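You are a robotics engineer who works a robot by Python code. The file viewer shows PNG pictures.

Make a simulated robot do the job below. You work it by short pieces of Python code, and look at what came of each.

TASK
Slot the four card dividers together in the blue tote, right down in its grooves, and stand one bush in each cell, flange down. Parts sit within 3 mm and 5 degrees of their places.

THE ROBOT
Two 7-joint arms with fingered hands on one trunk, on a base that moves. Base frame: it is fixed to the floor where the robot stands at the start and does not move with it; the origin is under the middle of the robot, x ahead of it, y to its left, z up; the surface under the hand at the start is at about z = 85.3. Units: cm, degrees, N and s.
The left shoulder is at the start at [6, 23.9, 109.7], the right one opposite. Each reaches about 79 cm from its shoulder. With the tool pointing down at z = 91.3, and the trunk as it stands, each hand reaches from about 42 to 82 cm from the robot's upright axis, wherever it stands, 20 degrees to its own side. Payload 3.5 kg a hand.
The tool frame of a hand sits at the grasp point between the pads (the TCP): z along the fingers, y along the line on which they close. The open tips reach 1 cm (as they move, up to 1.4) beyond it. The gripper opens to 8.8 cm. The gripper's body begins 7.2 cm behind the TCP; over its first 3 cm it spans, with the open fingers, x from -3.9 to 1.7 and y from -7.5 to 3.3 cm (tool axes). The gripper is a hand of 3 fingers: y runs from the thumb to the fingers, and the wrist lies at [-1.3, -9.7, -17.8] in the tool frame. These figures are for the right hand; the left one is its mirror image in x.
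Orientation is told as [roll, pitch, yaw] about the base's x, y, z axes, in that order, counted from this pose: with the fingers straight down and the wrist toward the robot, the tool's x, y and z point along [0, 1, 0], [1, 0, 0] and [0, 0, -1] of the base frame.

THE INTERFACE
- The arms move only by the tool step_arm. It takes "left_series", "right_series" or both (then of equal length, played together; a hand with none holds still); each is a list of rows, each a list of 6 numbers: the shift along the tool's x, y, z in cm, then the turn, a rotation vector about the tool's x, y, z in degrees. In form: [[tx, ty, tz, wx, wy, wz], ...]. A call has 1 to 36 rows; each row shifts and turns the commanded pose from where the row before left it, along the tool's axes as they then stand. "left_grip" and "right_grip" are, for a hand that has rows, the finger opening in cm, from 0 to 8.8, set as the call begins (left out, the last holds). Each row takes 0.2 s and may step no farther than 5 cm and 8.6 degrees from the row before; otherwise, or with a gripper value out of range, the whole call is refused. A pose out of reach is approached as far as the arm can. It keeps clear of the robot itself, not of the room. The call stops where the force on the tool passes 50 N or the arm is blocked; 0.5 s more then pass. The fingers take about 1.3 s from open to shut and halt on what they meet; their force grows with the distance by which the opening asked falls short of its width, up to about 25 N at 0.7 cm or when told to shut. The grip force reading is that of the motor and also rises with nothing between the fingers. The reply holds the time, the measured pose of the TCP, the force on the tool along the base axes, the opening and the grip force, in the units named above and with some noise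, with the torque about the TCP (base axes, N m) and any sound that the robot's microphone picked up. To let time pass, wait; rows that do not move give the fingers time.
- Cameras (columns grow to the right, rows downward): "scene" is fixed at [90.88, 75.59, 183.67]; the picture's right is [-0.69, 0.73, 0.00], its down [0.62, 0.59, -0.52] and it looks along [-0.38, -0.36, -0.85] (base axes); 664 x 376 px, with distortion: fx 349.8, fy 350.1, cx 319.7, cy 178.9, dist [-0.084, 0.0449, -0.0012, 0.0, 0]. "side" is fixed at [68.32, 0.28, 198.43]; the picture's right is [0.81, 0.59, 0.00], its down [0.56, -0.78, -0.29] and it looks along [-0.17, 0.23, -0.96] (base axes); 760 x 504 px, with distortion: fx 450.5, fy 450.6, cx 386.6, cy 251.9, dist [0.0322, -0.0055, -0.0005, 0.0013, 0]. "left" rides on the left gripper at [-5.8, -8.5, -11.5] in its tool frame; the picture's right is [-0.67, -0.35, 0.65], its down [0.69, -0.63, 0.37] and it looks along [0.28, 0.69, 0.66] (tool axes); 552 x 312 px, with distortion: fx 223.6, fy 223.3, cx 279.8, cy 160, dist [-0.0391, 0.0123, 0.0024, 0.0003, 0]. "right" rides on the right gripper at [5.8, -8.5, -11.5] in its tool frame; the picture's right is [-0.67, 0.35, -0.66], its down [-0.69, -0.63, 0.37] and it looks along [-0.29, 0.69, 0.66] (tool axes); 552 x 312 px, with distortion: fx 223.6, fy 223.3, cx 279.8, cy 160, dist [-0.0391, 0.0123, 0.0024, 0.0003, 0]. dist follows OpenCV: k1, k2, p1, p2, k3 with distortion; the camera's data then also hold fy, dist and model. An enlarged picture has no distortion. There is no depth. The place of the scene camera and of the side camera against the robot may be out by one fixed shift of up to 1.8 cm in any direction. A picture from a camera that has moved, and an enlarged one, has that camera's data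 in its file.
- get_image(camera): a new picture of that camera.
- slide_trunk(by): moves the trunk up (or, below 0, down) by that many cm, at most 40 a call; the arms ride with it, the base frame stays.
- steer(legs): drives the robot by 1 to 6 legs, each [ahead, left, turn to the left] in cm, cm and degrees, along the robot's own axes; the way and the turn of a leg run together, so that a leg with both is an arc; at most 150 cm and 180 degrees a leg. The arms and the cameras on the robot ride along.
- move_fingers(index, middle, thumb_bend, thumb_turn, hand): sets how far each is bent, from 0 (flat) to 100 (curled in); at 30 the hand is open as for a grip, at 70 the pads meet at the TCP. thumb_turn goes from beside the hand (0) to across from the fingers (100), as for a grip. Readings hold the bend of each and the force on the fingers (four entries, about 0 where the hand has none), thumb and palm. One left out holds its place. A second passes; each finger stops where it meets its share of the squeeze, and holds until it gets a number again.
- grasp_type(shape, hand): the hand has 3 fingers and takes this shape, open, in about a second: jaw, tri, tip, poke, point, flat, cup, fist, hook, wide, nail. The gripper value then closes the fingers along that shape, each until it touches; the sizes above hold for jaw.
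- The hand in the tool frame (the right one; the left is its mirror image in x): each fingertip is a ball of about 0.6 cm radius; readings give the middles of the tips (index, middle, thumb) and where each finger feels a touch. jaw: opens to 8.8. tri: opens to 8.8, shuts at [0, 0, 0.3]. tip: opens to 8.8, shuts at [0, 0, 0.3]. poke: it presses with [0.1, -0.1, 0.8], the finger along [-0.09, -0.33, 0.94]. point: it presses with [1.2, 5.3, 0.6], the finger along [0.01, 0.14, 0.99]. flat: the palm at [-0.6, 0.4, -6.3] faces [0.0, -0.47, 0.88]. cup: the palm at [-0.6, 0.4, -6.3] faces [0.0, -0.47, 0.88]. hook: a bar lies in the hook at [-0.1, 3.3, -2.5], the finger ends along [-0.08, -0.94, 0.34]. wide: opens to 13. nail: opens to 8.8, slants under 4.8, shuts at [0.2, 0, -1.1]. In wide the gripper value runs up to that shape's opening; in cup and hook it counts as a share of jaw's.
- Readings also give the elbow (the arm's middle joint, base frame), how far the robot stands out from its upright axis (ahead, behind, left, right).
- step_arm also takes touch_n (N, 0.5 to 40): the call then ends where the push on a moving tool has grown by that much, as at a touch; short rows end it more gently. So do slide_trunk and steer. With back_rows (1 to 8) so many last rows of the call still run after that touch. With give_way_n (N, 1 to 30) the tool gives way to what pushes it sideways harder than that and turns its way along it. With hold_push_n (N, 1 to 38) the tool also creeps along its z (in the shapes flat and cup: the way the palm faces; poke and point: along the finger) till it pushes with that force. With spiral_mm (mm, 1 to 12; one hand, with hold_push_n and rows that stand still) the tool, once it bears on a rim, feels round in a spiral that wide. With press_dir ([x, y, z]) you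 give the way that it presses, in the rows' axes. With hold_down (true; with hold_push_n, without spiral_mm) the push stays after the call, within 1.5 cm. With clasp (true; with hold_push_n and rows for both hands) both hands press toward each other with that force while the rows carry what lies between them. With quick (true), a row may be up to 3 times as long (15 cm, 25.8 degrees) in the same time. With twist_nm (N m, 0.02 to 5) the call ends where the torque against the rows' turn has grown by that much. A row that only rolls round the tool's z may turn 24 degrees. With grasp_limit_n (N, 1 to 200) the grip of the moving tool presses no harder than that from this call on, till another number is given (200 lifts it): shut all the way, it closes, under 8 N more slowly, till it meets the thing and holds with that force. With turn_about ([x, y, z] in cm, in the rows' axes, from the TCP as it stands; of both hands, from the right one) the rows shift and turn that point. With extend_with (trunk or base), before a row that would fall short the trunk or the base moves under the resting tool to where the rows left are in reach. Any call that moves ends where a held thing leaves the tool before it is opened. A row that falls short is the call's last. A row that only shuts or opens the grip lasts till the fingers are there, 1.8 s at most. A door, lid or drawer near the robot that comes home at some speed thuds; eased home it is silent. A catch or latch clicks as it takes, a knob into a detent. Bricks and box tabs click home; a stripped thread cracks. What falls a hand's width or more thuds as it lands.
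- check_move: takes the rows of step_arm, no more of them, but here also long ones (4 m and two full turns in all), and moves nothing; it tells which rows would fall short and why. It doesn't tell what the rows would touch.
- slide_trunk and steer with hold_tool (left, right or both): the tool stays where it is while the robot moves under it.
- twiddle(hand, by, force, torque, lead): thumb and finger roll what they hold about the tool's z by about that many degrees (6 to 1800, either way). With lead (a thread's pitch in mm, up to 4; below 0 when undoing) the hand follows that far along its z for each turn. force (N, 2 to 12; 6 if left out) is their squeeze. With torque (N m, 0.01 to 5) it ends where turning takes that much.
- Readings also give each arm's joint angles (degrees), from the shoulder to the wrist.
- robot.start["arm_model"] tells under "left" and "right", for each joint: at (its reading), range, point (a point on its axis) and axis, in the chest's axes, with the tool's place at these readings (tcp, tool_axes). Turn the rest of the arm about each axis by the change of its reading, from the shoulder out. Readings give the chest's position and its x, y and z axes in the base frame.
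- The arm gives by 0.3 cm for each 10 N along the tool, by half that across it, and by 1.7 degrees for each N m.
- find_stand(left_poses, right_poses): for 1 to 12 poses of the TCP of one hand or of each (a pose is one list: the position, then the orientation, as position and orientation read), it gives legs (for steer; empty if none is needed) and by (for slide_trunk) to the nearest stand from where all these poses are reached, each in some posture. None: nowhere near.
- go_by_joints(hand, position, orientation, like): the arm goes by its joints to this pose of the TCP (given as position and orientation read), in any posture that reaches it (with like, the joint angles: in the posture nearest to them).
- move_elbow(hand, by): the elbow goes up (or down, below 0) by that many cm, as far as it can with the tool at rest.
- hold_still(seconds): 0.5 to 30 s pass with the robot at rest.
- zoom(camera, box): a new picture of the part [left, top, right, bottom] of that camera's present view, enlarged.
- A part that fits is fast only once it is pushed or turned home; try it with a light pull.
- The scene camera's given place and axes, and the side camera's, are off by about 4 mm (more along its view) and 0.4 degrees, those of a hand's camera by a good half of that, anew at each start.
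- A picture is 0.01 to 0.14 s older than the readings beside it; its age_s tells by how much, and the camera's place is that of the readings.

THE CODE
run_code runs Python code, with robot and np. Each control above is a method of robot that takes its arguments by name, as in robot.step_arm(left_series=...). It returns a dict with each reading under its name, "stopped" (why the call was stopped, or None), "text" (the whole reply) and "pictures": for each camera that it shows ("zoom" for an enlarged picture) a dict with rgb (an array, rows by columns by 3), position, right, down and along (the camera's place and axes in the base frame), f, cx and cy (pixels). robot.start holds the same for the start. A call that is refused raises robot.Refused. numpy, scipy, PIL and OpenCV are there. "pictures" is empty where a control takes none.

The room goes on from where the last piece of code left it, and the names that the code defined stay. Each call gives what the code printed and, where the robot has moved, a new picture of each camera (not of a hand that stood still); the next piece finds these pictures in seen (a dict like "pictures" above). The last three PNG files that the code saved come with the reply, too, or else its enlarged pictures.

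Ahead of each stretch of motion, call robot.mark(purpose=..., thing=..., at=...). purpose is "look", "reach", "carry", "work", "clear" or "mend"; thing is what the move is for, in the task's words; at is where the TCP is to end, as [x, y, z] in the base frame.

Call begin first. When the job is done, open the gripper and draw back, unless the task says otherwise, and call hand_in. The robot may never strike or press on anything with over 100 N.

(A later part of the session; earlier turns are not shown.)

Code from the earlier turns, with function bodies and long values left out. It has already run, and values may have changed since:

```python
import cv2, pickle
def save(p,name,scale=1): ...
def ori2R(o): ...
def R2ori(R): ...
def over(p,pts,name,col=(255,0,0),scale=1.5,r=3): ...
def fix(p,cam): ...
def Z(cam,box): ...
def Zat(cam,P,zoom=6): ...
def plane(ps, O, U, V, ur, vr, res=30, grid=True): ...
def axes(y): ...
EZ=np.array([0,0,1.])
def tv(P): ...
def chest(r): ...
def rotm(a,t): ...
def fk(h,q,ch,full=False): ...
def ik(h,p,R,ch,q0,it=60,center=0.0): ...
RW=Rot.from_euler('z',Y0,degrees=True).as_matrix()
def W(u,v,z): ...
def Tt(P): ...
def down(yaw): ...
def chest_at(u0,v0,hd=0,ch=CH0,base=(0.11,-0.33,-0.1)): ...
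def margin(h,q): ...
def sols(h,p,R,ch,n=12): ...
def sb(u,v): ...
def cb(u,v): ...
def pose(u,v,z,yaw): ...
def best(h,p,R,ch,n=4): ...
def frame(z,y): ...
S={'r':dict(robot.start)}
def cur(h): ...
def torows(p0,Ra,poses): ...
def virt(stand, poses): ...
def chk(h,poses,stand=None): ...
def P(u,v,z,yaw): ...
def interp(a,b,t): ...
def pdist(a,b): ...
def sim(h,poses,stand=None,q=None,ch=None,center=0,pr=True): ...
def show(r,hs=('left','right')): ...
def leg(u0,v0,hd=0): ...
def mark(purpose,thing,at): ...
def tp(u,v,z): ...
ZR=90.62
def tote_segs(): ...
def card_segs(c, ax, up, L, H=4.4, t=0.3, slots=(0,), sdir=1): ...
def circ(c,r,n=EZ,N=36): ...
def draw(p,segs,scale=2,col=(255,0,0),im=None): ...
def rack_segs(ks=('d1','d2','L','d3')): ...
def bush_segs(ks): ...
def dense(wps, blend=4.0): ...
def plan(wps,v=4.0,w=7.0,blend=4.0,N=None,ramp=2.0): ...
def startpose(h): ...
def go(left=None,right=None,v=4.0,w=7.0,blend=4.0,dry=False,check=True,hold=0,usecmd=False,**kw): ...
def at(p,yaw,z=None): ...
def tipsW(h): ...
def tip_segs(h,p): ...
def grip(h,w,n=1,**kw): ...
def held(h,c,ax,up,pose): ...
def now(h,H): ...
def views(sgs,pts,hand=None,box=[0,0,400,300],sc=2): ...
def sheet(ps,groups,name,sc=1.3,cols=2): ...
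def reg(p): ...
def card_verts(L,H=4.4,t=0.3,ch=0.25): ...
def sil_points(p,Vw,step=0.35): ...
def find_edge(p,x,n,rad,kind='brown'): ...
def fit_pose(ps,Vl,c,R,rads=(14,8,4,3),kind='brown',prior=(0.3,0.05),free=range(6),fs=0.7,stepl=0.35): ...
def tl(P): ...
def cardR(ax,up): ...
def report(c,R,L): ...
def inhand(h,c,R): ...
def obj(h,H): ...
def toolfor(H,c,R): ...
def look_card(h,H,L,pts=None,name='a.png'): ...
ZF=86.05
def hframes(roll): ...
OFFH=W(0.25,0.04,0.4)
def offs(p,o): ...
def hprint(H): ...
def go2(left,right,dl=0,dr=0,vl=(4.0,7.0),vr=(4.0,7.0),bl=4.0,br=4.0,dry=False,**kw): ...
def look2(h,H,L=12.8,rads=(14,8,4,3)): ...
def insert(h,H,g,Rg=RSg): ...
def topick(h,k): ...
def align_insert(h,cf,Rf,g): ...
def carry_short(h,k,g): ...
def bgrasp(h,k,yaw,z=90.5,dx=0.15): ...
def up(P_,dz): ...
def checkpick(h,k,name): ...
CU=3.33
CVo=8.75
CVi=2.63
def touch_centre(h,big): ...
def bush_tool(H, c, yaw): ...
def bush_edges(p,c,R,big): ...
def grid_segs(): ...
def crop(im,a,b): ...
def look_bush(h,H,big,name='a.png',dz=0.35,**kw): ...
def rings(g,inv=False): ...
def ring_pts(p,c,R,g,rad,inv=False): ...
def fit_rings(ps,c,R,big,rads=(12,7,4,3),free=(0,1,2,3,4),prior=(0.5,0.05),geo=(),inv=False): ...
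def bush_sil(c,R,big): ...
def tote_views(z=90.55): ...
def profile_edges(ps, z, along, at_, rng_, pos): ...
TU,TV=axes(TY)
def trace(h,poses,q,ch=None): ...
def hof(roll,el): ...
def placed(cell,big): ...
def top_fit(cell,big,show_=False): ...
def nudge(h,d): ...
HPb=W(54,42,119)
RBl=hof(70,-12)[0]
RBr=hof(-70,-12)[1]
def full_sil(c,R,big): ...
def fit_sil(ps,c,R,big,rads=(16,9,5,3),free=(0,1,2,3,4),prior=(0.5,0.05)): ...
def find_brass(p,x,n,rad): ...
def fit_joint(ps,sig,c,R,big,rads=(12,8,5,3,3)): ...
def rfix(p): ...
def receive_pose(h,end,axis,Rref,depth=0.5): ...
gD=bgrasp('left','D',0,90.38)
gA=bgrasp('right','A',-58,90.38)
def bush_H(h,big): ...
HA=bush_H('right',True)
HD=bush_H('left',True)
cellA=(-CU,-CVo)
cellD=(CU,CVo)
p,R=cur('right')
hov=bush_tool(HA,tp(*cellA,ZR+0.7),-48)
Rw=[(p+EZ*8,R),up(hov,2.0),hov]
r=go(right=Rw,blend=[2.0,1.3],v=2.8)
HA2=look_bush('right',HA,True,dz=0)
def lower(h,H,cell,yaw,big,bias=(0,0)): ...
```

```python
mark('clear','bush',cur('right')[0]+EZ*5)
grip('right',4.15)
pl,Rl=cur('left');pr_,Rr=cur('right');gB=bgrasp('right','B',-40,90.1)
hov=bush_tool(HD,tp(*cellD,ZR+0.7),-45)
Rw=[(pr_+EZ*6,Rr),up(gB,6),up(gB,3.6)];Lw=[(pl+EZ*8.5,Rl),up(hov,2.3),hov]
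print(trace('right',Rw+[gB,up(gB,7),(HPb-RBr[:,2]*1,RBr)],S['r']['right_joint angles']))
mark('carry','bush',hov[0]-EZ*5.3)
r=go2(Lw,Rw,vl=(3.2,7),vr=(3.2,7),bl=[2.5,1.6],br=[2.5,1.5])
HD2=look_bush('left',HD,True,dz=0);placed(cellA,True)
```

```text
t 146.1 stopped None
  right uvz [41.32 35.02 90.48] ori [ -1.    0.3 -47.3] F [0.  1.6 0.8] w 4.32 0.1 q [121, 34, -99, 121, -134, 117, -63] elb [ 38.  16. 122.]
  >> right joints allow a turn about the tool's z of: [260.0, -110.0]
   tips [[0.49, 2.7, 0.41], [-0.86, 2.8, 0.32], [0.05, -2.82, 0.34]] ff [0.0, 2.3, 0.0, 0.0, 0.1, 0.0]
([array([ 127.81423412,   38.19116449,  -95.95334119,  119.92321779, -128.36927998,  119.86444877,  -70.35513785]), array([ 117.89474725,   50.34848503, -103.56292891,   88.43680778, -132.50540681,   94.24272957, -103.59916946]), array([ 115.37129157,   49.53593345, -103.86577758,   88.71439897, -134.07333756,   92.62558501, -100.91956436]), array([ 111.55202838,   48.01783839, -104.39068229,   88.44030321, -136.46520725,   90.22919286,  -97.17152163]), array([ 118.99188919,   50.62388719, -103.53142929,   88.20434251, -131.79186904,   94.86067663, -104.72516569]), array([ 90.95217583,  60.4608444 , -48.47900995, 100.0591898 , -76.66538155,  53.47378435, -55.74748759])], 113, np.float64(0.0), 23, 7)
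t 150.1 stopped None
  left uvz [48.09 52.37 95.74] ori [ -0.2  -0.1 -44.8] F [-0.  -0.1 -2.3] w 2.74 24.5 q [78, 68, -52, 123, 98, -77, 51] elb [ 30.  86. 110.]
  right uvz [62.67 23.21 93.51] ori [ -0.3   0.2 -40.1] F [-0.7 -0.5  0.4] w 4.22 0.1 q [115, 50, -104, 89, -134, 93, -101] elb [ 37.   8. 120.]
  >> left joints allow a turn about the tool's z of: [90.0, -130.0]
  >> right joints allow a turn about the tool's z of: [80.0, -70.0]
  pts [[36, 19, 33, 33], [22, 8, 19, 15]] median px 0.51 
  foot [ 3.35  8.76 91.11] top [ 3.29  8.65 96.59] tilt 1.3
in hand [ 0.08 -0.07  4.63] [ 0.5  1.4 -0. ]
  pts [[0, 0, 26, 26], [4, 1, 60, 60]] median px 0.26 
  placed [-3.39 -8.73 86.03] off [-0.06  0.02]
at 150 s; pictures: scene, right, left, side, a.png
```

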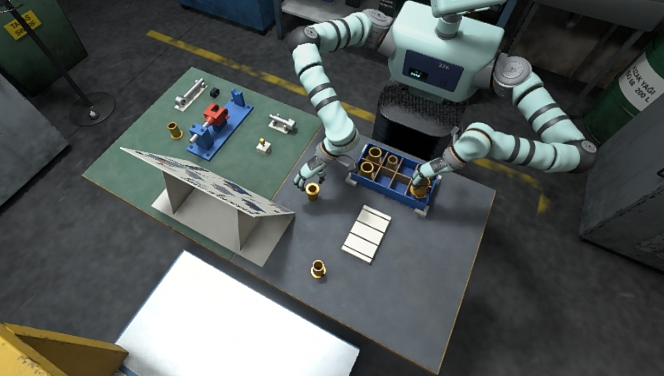

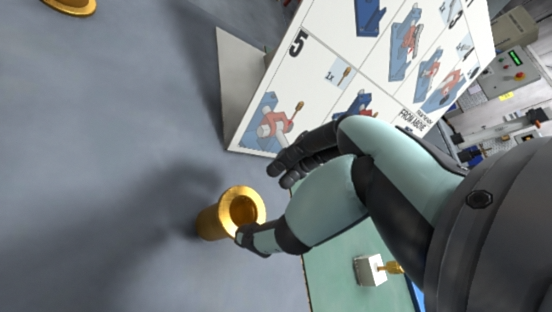

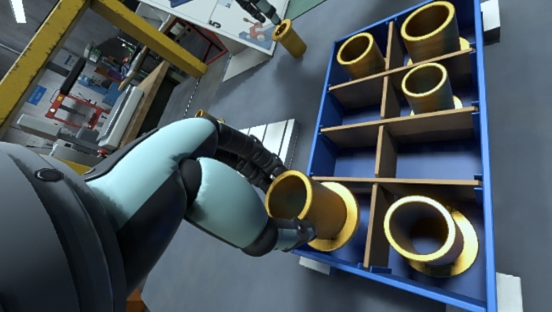

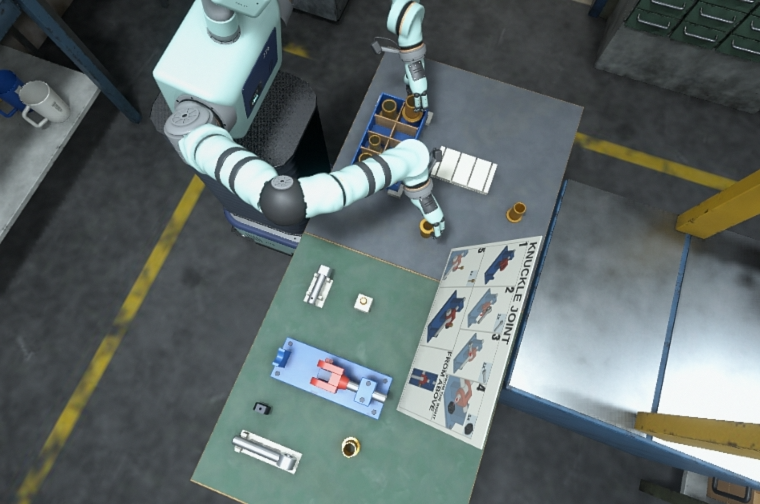

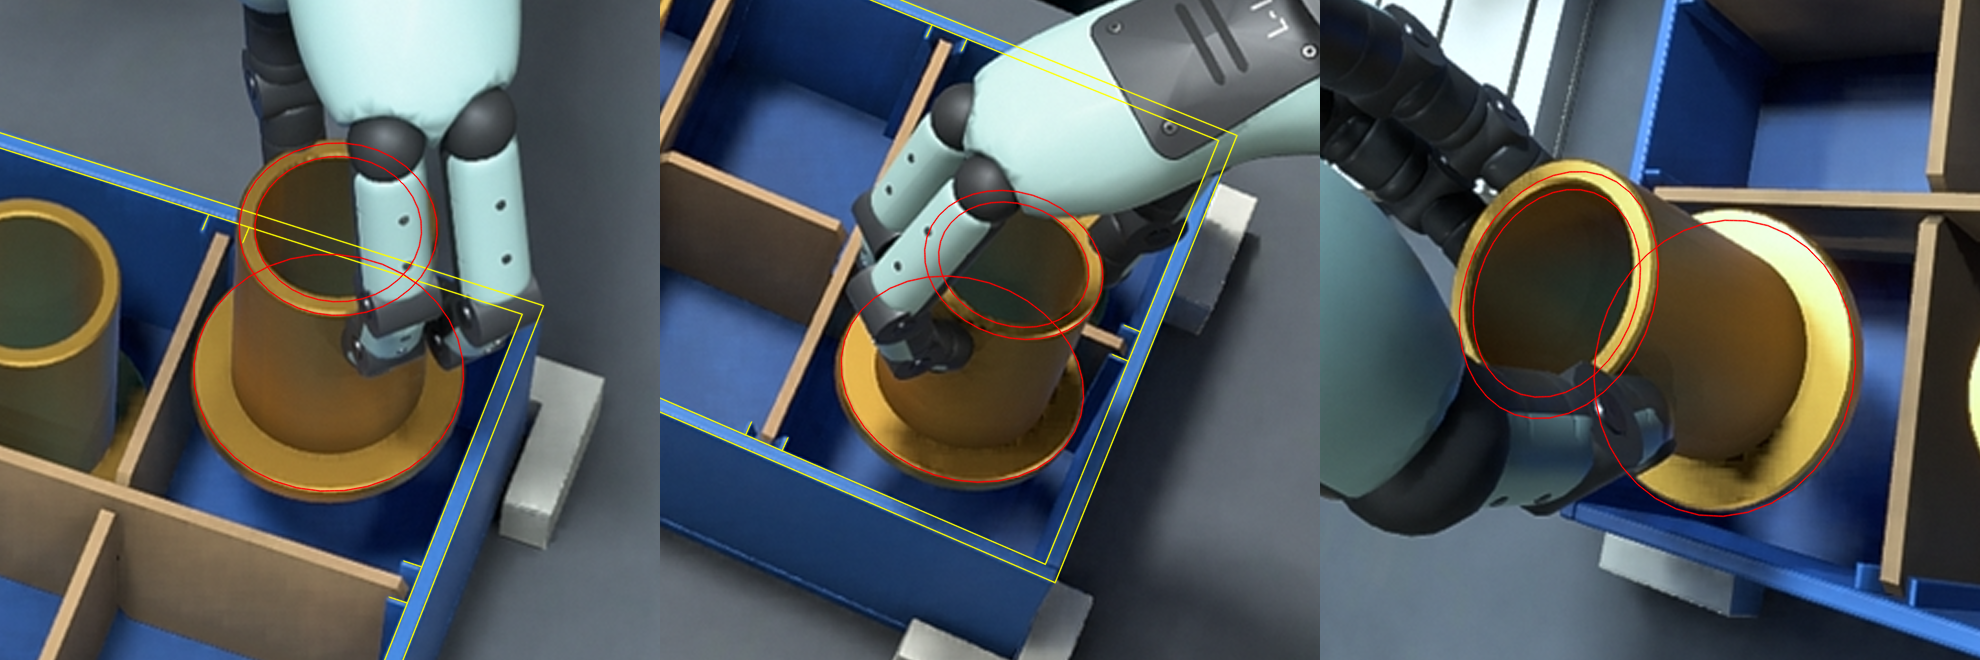

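```python
d=lower('left',HD2,cellD,-45,True,(0,0.03))
```

```text
t 153.4 stopped stopped in row 13 (left hand): the force on the tool changed by as much as was asked; the commanded pose now lies on the row's line, as far along as the tool got
  left uvz [48.2  52.4  90.59] ori [ -1.4  -0.6 -44.8] F [-0.4  0.   0.1] w 2.73 25.0 q [70, 66, -53, 123, 89, -72, 48] elb [ 29.  86. 106.]
  >> left joints allow a turn about the tool's z of: [100.0, -80.0]
  foot by hand [ 3.41  8.69 85.96] off [ 0.08 -0.06] [[-0.46, 1.78, 0.29], [0.88, 1.53, 0.25], [-0.1, -1.98, 0.18]]
  pts [[7, 0, 33, 29], [0, 0, 19, 11]] median px 0.53 
  top ring off [0.06 0.06]
at 153 s; pictures: scene, left, side, a.png
```

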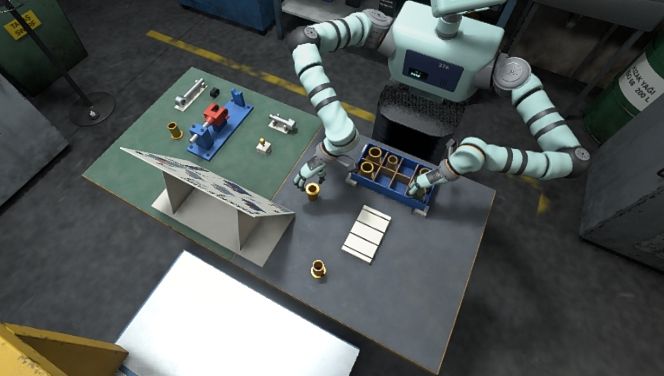

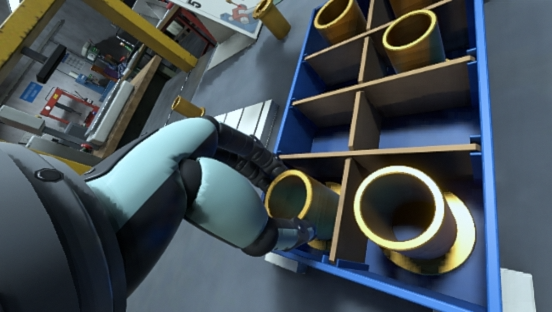

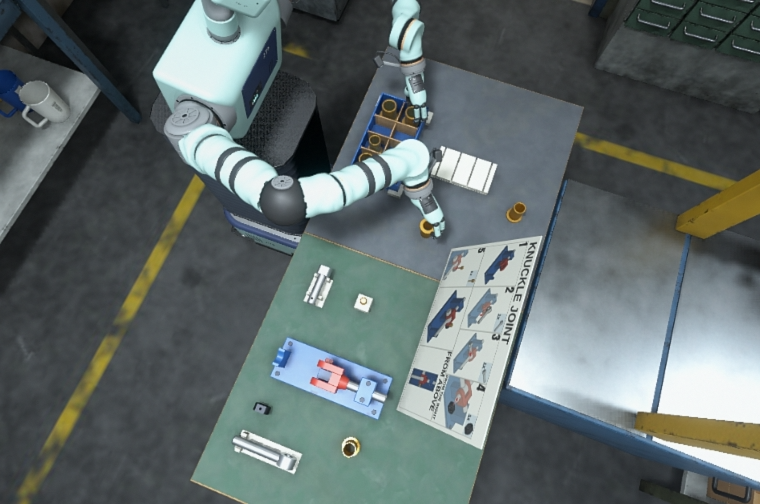

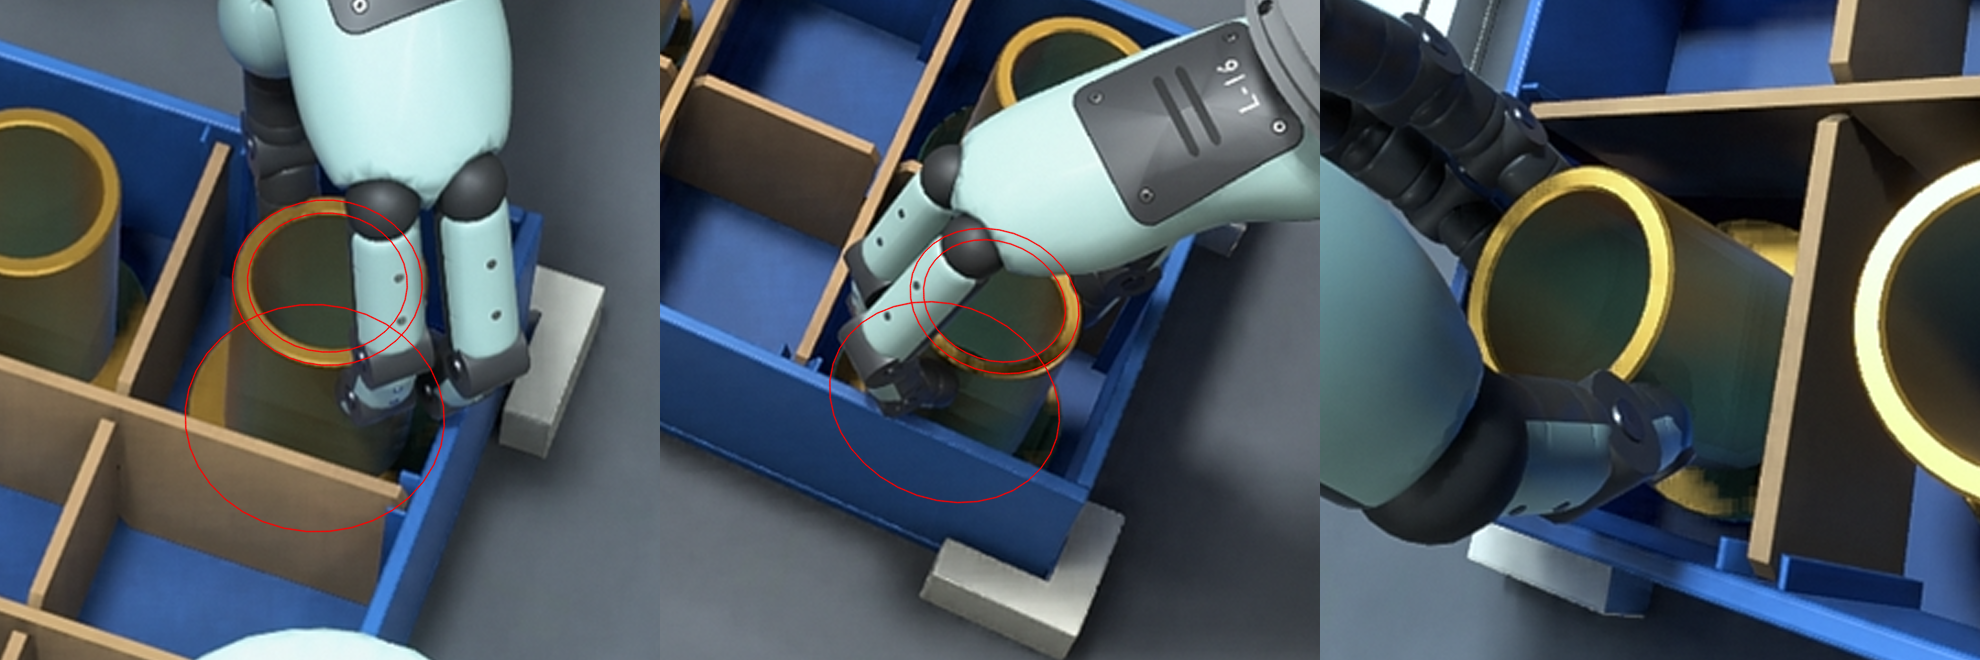

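```python
import inspect
for h in('left','right'):
    p,R=cur(h);print(h,Tt(p).round(2),S['r'][h+'_joints'] if h+'_joints' in S['r'] else None)
print(list(S['r'].keys()))
print(Tt(gB[0]))
for cam in('scene','side'):
    im=robot.get_image(camera=cam)['pictures'][cam]['rgb'];save(im,cam+'.png')
checkpick('right','B','a.png')
```

```text
left [48.2  52.4  90.59] None
right [62.65 23.21 93.51] None
['stopped', 'text', 'time', 'left_position', 'left_orientation', 'left_contact_force', 'left_wrist_torque', 'left_grip_width', 'left_gripper_force', 'left_shape', 'left_bend', 'left_finger forces', 'left_fingertips', 'left_joint angles', 'left_elbow', 'right_position', 'right_orientation', 'right_contact_force', 'right_wrist_torque', 'right_grip_width', 'right_gripper_force', 'right_shape', 'right_bend', 'right_finger forces', 'right_fingertips', 'right_joint angles', 'right_elbow', 'trunk travel left (down, up)', 'robot x, y, heading', 'stands out', 'chest position', 'chest axes', 'pictures', 'arm_model', "right joints allow a turn about the tool's z of", 'left_mean force', 'right_mean force', 'right_touch', 'stopped in row 13 (right hand)', "left joints allow a turn about the tool's z of", 'left_touch', 'stopped in row 14 (left hand)', 'stopped in row 13 (left hand)', 'stopped in row 14 (right hand)']
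[62.58379937 23.47482367 90.1       ]
at 153 s; pictures: scene.png, side.png, a.png
```

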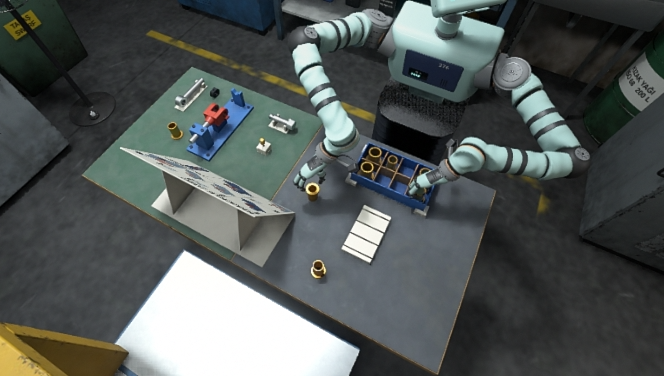

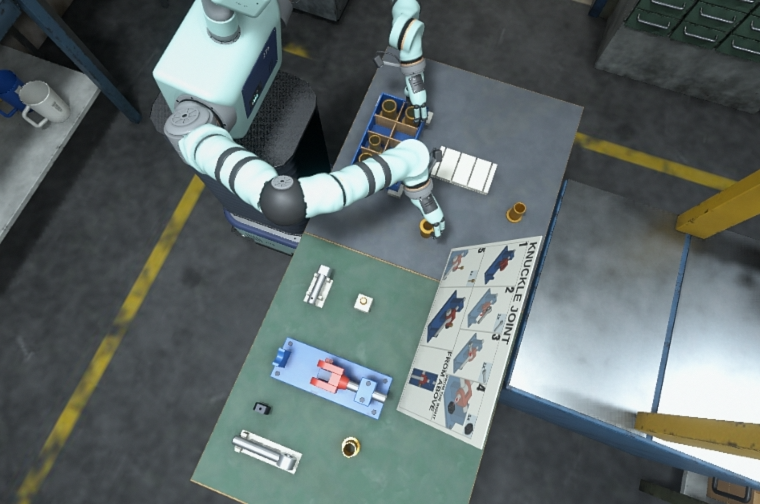

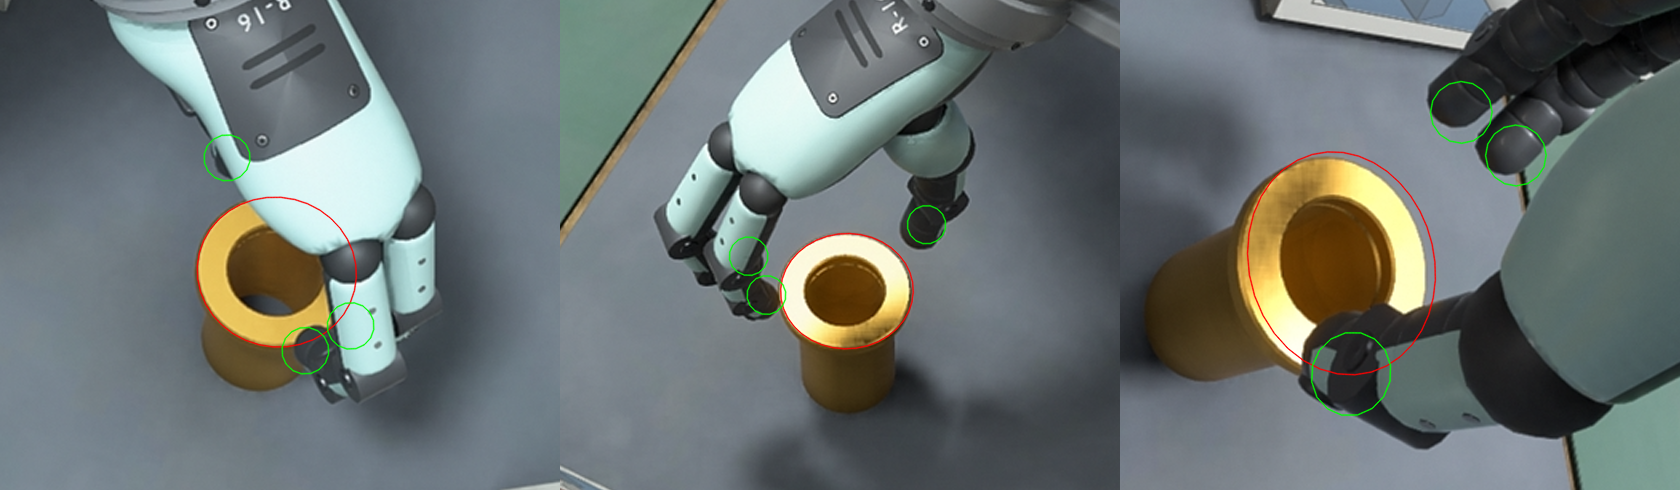

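```python
pl=cur('left');lu=up(pl,6.0)
mark('clear','bush in the far-left outer cell',lu[0])
r=grip('left',4.15)
mark('reach','bush (flange up)',gB[0])
r=go2([lu],[gB],dl=0,dr=1,vl=(1.5,5),vr=(1.0,5),left_grip=4.15,right_grip=5.5)
checkpick('right','B','a.png')
placed((CU,CVo),True)
```

```text
t 154.9 stopped None
  left uvz [48.15 52.64 90.77] ori [ -1.4  -0.7 -44.8] F [-4.3  1.3  1.3] w 4.1 0.1 q [70, 66, -53, 123, 89, -72, 48] elb [ 29.  86. 106.]
  >> left joints allow a turn about the tool's z of: [100.0, -80.0]
   tips [[-0.52, 2.72, 0.28], [0.88, 2.5, 0.21], [-0.11, -2.87, 0.32]] ff [0.0, 4.4, 0.0, 0.1, 0.0, 0.1]
t 156.6 stopped None
  left uvz [48.28 52.37 96.43] ori [ -1.3  -0.6 -44.8] F [-0.3  0.6  0.1] w 4.14 0.0 q [78, 68, -51, 122, 99, -76, 50] elb [ 30.  86. 110.]
  right uvz [62.51 23.34 90.06] ori [  0.1   0.  -39.5] F [-0.4  1.3  0. ] w 5.66 0.1 q [112, 49, -104, 89, -136, 90, -97] elb [ 37.   8. 119.]
  >> left joints allow a turn about the tool's z of: [90.0, -130.0]
  >> right joints allow a turn about the tool's z of: [80.0, -70.0]
  pts [[7, 3, 51, 50], [1, 0, 49, 32]] median px 0.41 
  placed [ 3.59  8.75 86.08] off [0.26 0.  ]
at 157 s; pictures: scene, right, left, side, a.png
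```

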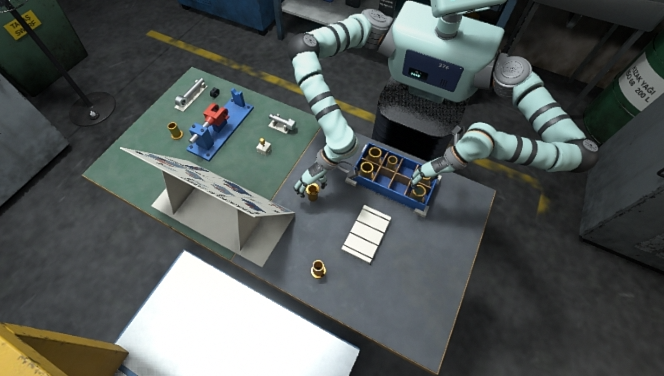

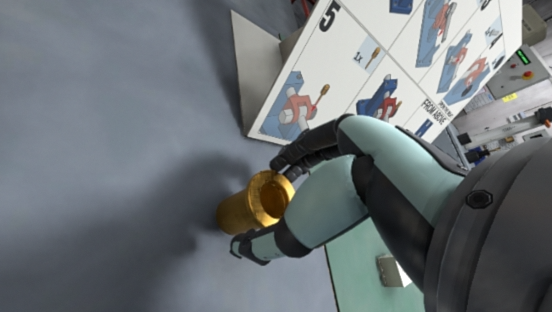

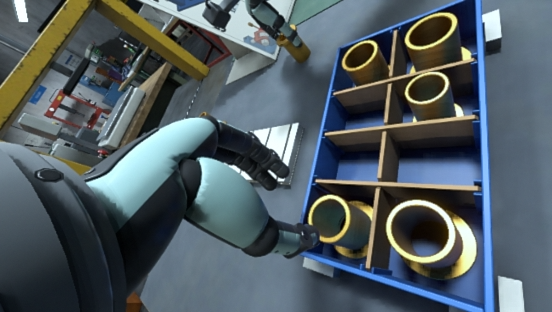

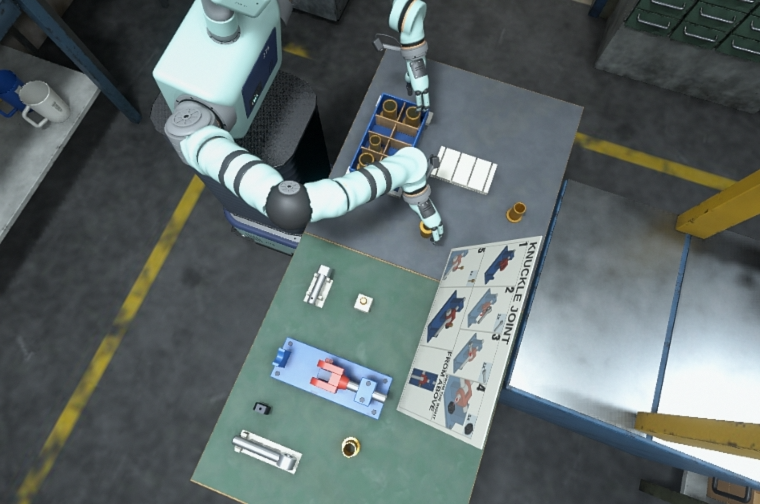

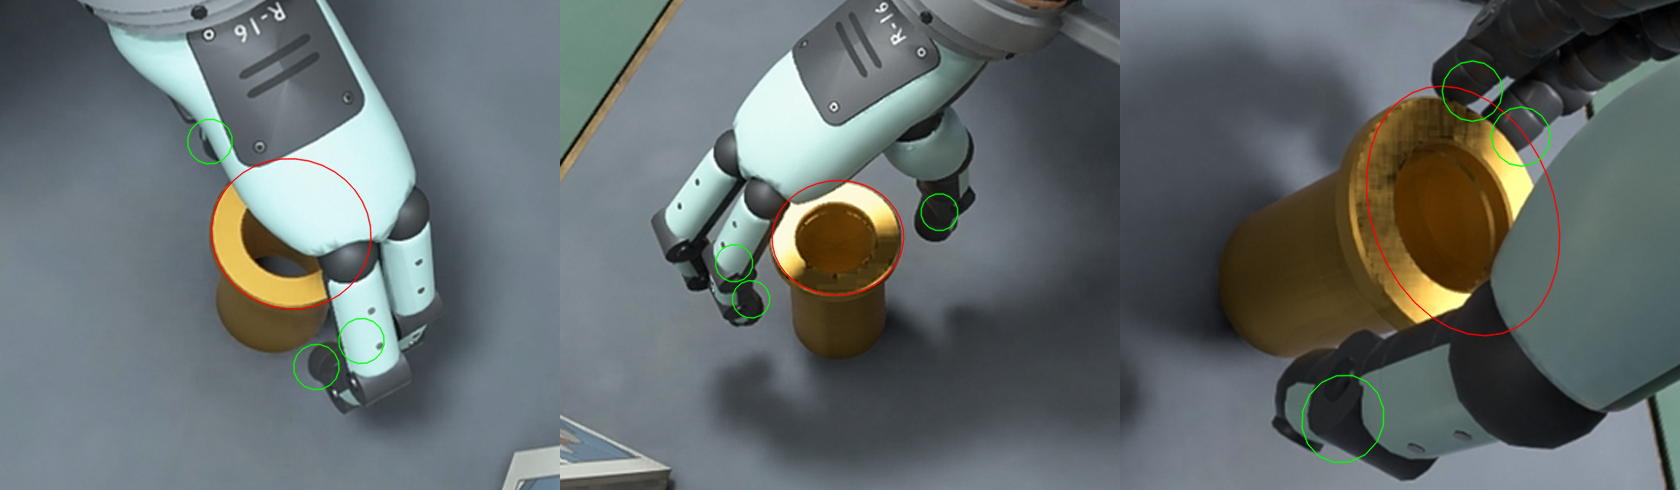

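```python
for cell,big in[((-CU,CVo),True),((CU,CVo),True),((-CU,-CVi),False),((CU,-CVo),True),((-CU,-CVo),True)]:
    try: placed(cell,big)
    except Exception as e: print(cell,e)
```

```text
  pts [[6, 3, 60, 55], [1, 3, 13, 4]] median px 0.45 
  placed [-3.08  8.6  86.08] off [ 0.25 -0.15]
  pts [[7, 3, 51, 50], [1, 0, 49, 32]] median px 0.42 
  placed [ 3.59  8.75 86.08] off [0.26 0.  ]
  pts [[10, 3, 60, 60], [1, 0, 60, 60]] median px 0.33 
  placed [-3.17 -2.58 86.09] off [0.16 0.05]
  pts [[5, 0, 60, 60]] median px 0.16 
  placed [ 3.09 -8.81 85.85] off [-0.24 -0.06]
  pts [[6, 0, 50, 43], [4, 2, 60, 60]] median px 0.28 
  placed [-3.31 -8.73 86.05] off [0.02 0.02]
at 157 s; pictures: 446_zoom.png, 447_zoom.png, 448_zoom.png
```

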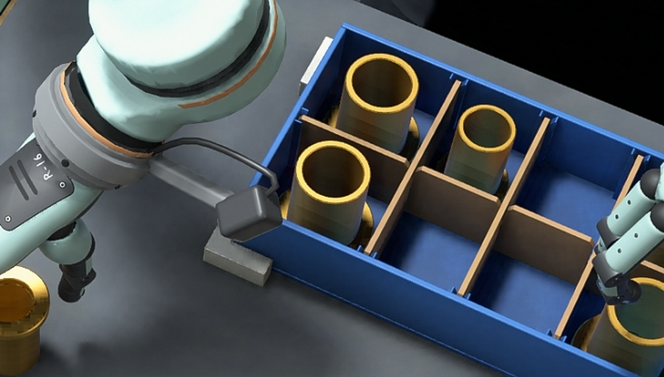

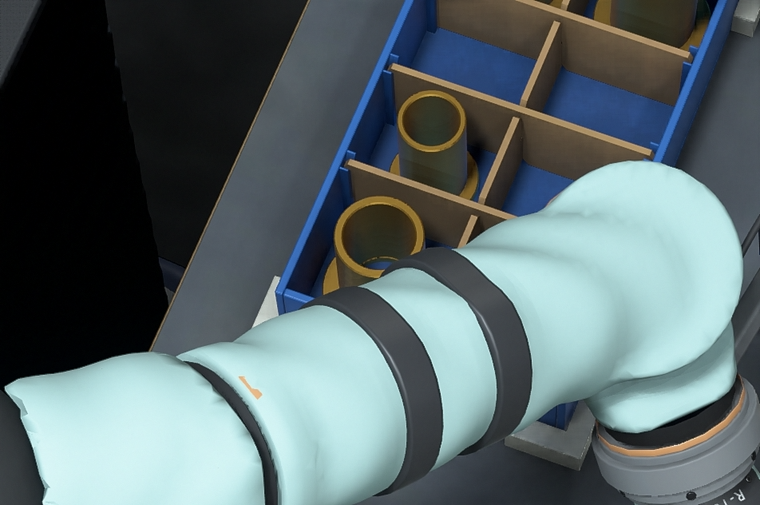

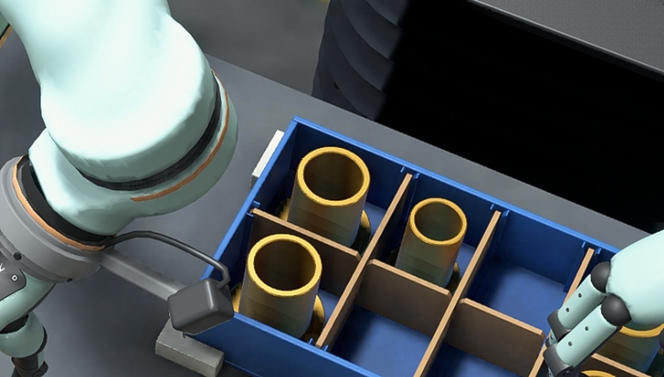

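```python
mark('reach','bush (flange up)',gB[0])
r=grip('right',0)
print(r['right_touch'])
c=cur('right')[0]
ps=[Zat('side',c),Zat('scene',c),Zat('right',c,2.2)]
save(np.hstack([crop(draw(p_,tip_segs('right',p_),2.2,(0,255,0)),330,330) for p_ in ps]),'a.png')
```

```text
t 159.1 stopped None
  right uvz [62.58 23.32 90.18] ori [  0.1   0.  -39.5] F [-0.5  1.6  0.4] w 2.4 24.8 q [112, 49, -104, 89, -136, 90, -97] elb [ 37.   8. 119.]
  >> right joints allow a turn about the tool's z of: [80.0, -70.0]
   tips [[0.28, 1.69, 0.29], [-0.99, 1.54, 0.24], [0.08, -1.98, 0.19]] ff [18.5, 7.7, 0.0, 0.1, 24.6, 0.1]
[[0.26, 1.65, -0.21], [-0.79, 1.15, 0.18], [0.1, -1.85, -0.46]]
at 159 s; pictures: scene, right, side, a.png
```

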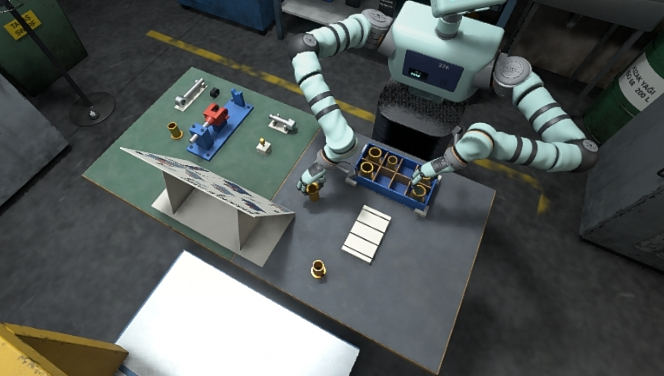

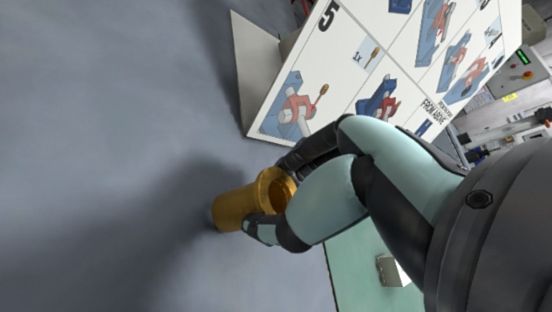

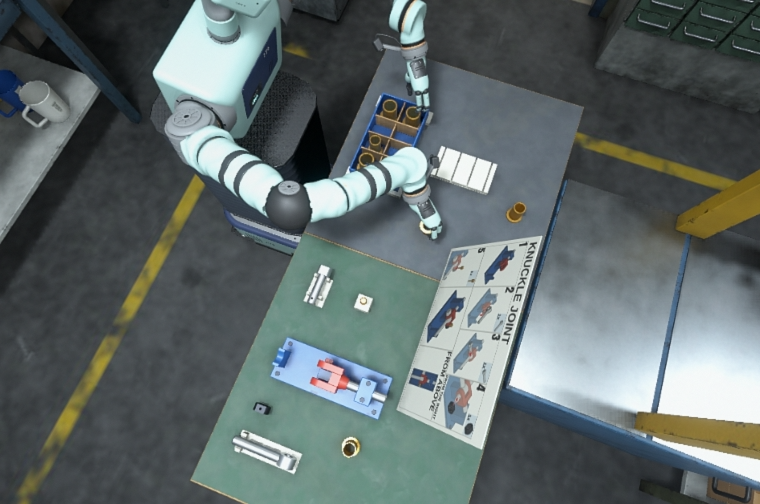

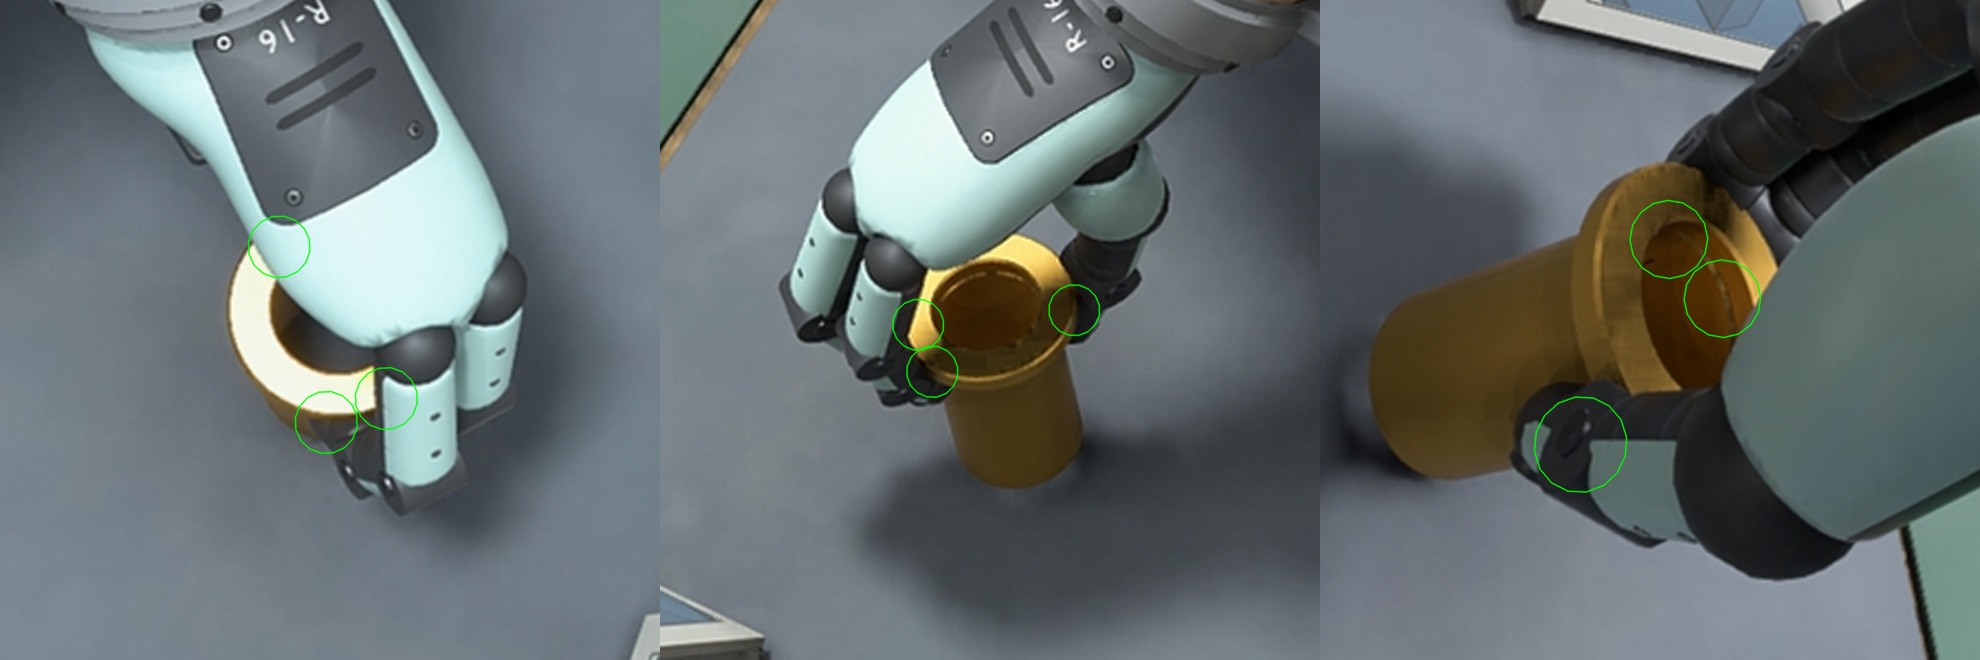

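```python
pr=cur('right');pl=cur('left')
Rw=[up(pr,7),(HPb-RBr[:,2]*1,RBr)]
Lw=[up(pl,4),(HPb-RBl[:,2]*9,RBl)]
print(Tt(Rw[-1][0]),Tt(Lw[-1][0]),(RW.T@RBl).round(2),(RW.T@RBr).round(2))
print(trace('right',Rw,S['r']['right_joint angles']));print(trace('left',Lw,S['r']['left_joint angles']))
go2(Lw,Rw,dry=True,bl=3,br=3)
```

```text
[ 54.          41.0218524  118.79208831] [ 54.          50.80332841 120.87120522] [[ 0.94  0.34 -0.  ]
 [ 0.07 -0.2  -0.98]
 [-0.33  0.92 -0.21]] [[ 0.94  0.34  0.  ]
 [-0.07  0.2   0.98]
 [ 0.33 -0.92  0.21]]
([array([ 119.05885282,   50.58691994, -103.55756032,   88.0602863 , -131.58750617,   94.6192603 , -104.93278162]), array([ 91.18851474,  60.07014057, -48.69499244,  99.73221797, -76.83099359,  53.46541298, -55.60296318])], 113, np.float64(0.0), 30, 7)
([array([ 82.65995764,  69.61627013, -49.65670121, 120.31573375, 106.51563231, -79.33160326,  49.57812168]), array([ 58.87191533,  40.92717854,  -4.64015666,  95.42234777, 144.48942002, -50.92729145, -15.01911075])], 97, np.float64(0.0), 20, 7)
CHECK 19 rows: every row is in reach
at 159 s; pictures: scene, side
```

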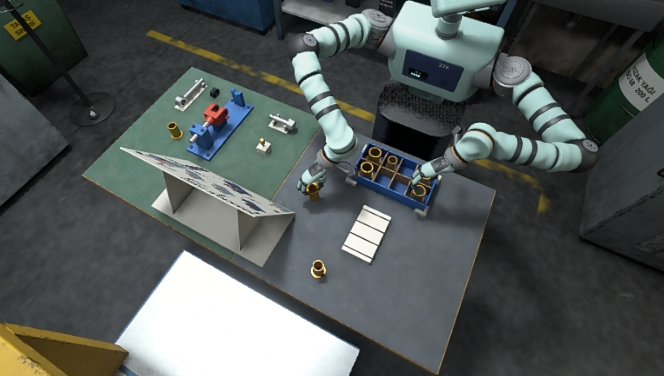

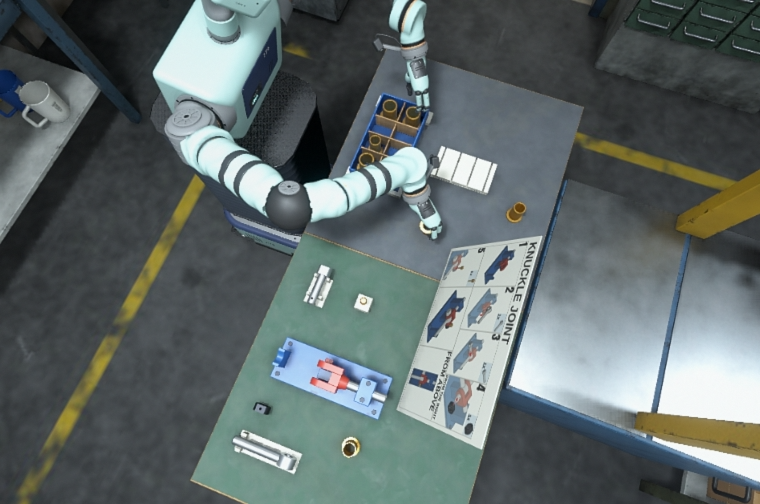

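```python
mark('carry','bush (to turn it over)',Rw[-1][0])
r=go2(Lw,Rw,bl=3,br=3,left_grip=4.7)
print(r.get('right_touch'),r['right_finger forces'])
p,R=cur('right');c0=p+R@np.array([-0.05,-0.1,-1.5]);m=c0+R[:,2]*2.7
ps=[offs(Zat('side',m),OFFH),offs(Zat('scene',m),OFFH),rfix(Zat('right',m,2.2)),Zat('left',m,2.0)]
cB,RB_,pj=fit_joint(ps,[0.3,0.3,0.1,0.15],c0,R,False)
HB=inhand('right',cB,RB_);hprint(HB)
save(np.hstack([crop(draw(p_,full_sil(cB,RB_,False),1.6),245,245) for p_ in pj]),'a.png')
```

```text
t 163.2 stopped None
  left uvz [ 54.02  50.59 120.95] ori [-57.9 -66.5 -29.8] F [ 0.2  0.8 -0.1] w 4.68 0.0 q [59, 40, -4, 96, 142, -50, -13] elb [32. 79. 96.]
  right uvz [ 54.08  41.2  118.67] ori [121.9  67.1  29.5] F [ 0.1 -0.2 -0.9] w 2.22 25.1 q [91, 61, -49, 100, -76, 53, -55] elb [ 34.  -0. 114.]
  >> left joints allow a turn about the tool's z of: [60.0, -160.0]
  >> right joints allow a turn about the tool's z of: [250.0, -290.0]
[[0.16, 1.63, -0.13], [-0.85, 1.23, 0.2], [-0.15, -1.75, -0.35]] [17.1, 9.2, 0.0, 0.0, 23.6, 0.0]
  pts [60, 70, 54, 67] median 0.51 offsets [[0.1, 0.0], [0.08, -0.16], [0.01, -0.02], [-0.08, -0.06]]
in hand [-0.14 -0.17 -1.31] [-174.2    0.    12.5]
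at 163 s; pictures: scene, right, left, side, a.png
```

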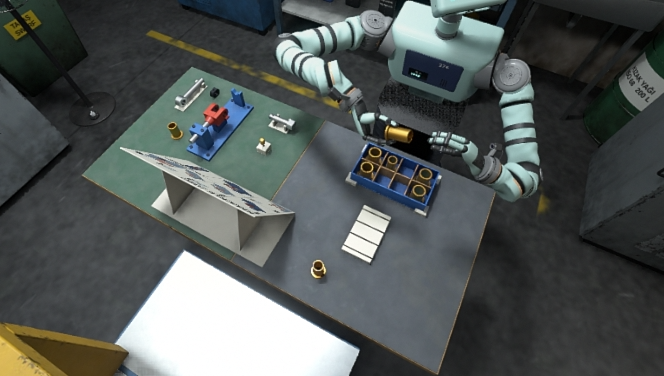

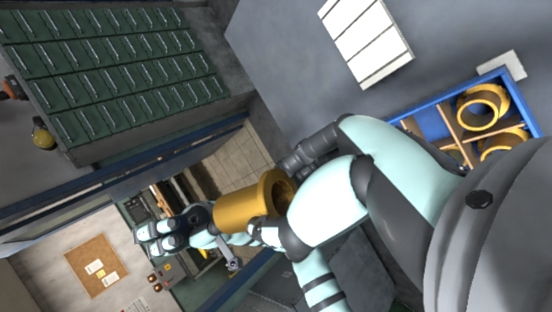

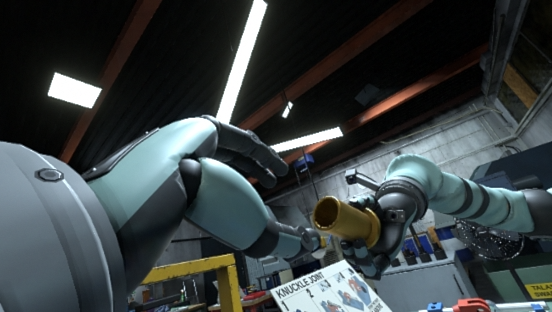

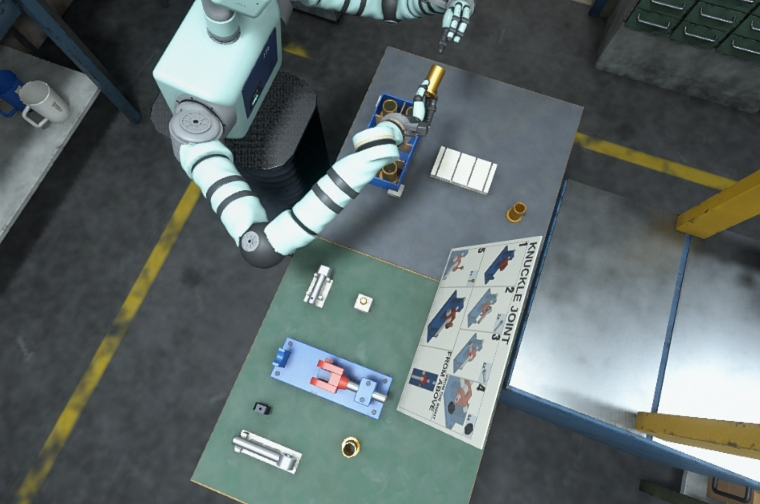

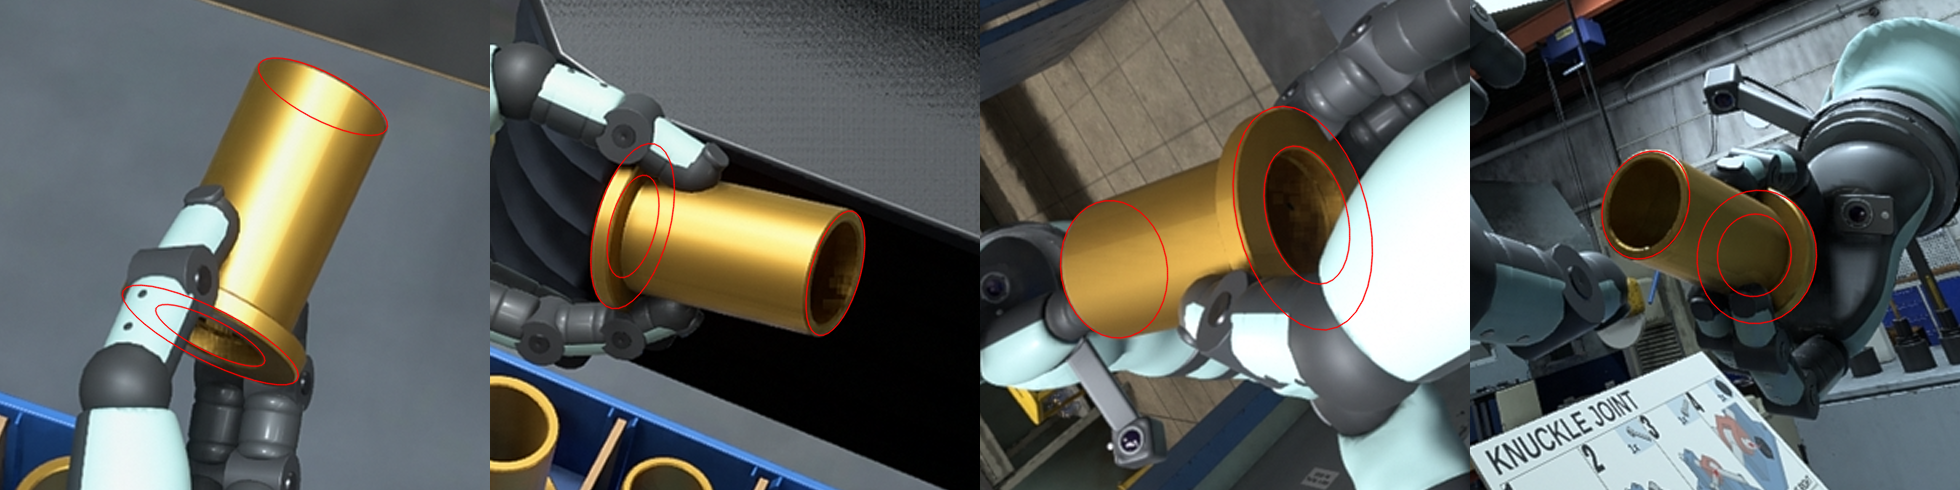

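```python
import types
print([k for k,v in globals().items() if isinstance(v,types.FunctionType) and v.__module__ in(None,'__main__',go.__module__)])
endB=cB+RB_[:,2]*5.46
rp=receive_pose('left',endB,RB_[:,2],RBl);print(Tt(rp[0]),(RW.T@rp[1]).round(2),pdist(cur('left'),rp))
go(left=[(rp[0]-rp[1][:,2]*3,rp[1]),rp],v=1.5,w=4,blend=1.0,dry=True)
A_,B_=tote_views()
ims=[]
for ps in(A_,B_):
    im=plane(ps,tp(0,0,ZR),-TV,TU,(-14,14),(-8.5,8.5),res=34,grid=False)
    for a,b in tote_segs():
        f=lambda P:(int(round((-tl(P)[1]+14)*34)),int(round((8.5-tl(P)[0])*34)))
        cv2.line(im,f(a),f(b),(255,255,0),1)
    ims.append(im)
save(np.hstack(ims),'a.png')
```

```text
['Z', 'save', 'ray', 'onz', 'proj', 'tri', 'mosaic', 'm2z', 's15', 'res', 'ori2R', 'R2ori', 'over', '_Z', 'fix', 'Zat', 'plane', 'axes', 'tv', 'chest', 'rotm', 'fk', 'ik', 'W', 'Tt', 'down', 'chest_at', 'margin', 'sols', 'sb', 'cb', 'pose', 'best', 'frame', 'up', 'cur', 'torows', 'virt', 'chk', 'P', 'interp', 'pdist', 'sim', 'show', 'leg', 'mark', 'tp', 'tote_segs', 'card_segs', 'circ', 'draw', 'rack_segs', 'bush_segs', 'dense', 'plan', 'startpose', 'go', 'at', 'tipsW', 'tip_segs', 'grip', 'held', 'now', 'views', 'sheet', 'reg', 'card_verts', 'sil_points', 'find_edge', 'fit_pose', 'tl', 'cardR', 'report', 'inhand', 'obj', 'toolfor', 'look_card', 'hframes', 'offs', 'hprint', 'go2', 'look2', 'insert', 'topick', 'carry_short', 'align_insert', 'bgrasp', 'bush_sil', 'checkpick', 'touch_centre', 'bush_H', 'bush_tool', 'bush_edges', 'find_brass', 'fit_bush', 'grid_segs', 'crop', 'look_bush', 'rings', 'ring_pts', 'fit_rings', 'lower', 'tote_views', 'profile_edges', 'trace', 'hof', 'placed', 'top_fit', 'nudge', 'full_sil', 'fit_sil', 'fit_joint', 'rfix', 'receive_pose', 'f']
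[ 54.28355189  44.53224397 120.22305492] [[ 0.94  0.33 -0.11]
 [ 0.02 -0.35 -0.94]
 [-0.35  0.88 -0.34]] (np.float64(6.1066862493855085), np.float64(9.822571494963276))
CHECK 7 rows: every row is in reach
at 163 s; pictures: scene, side, a.png
```

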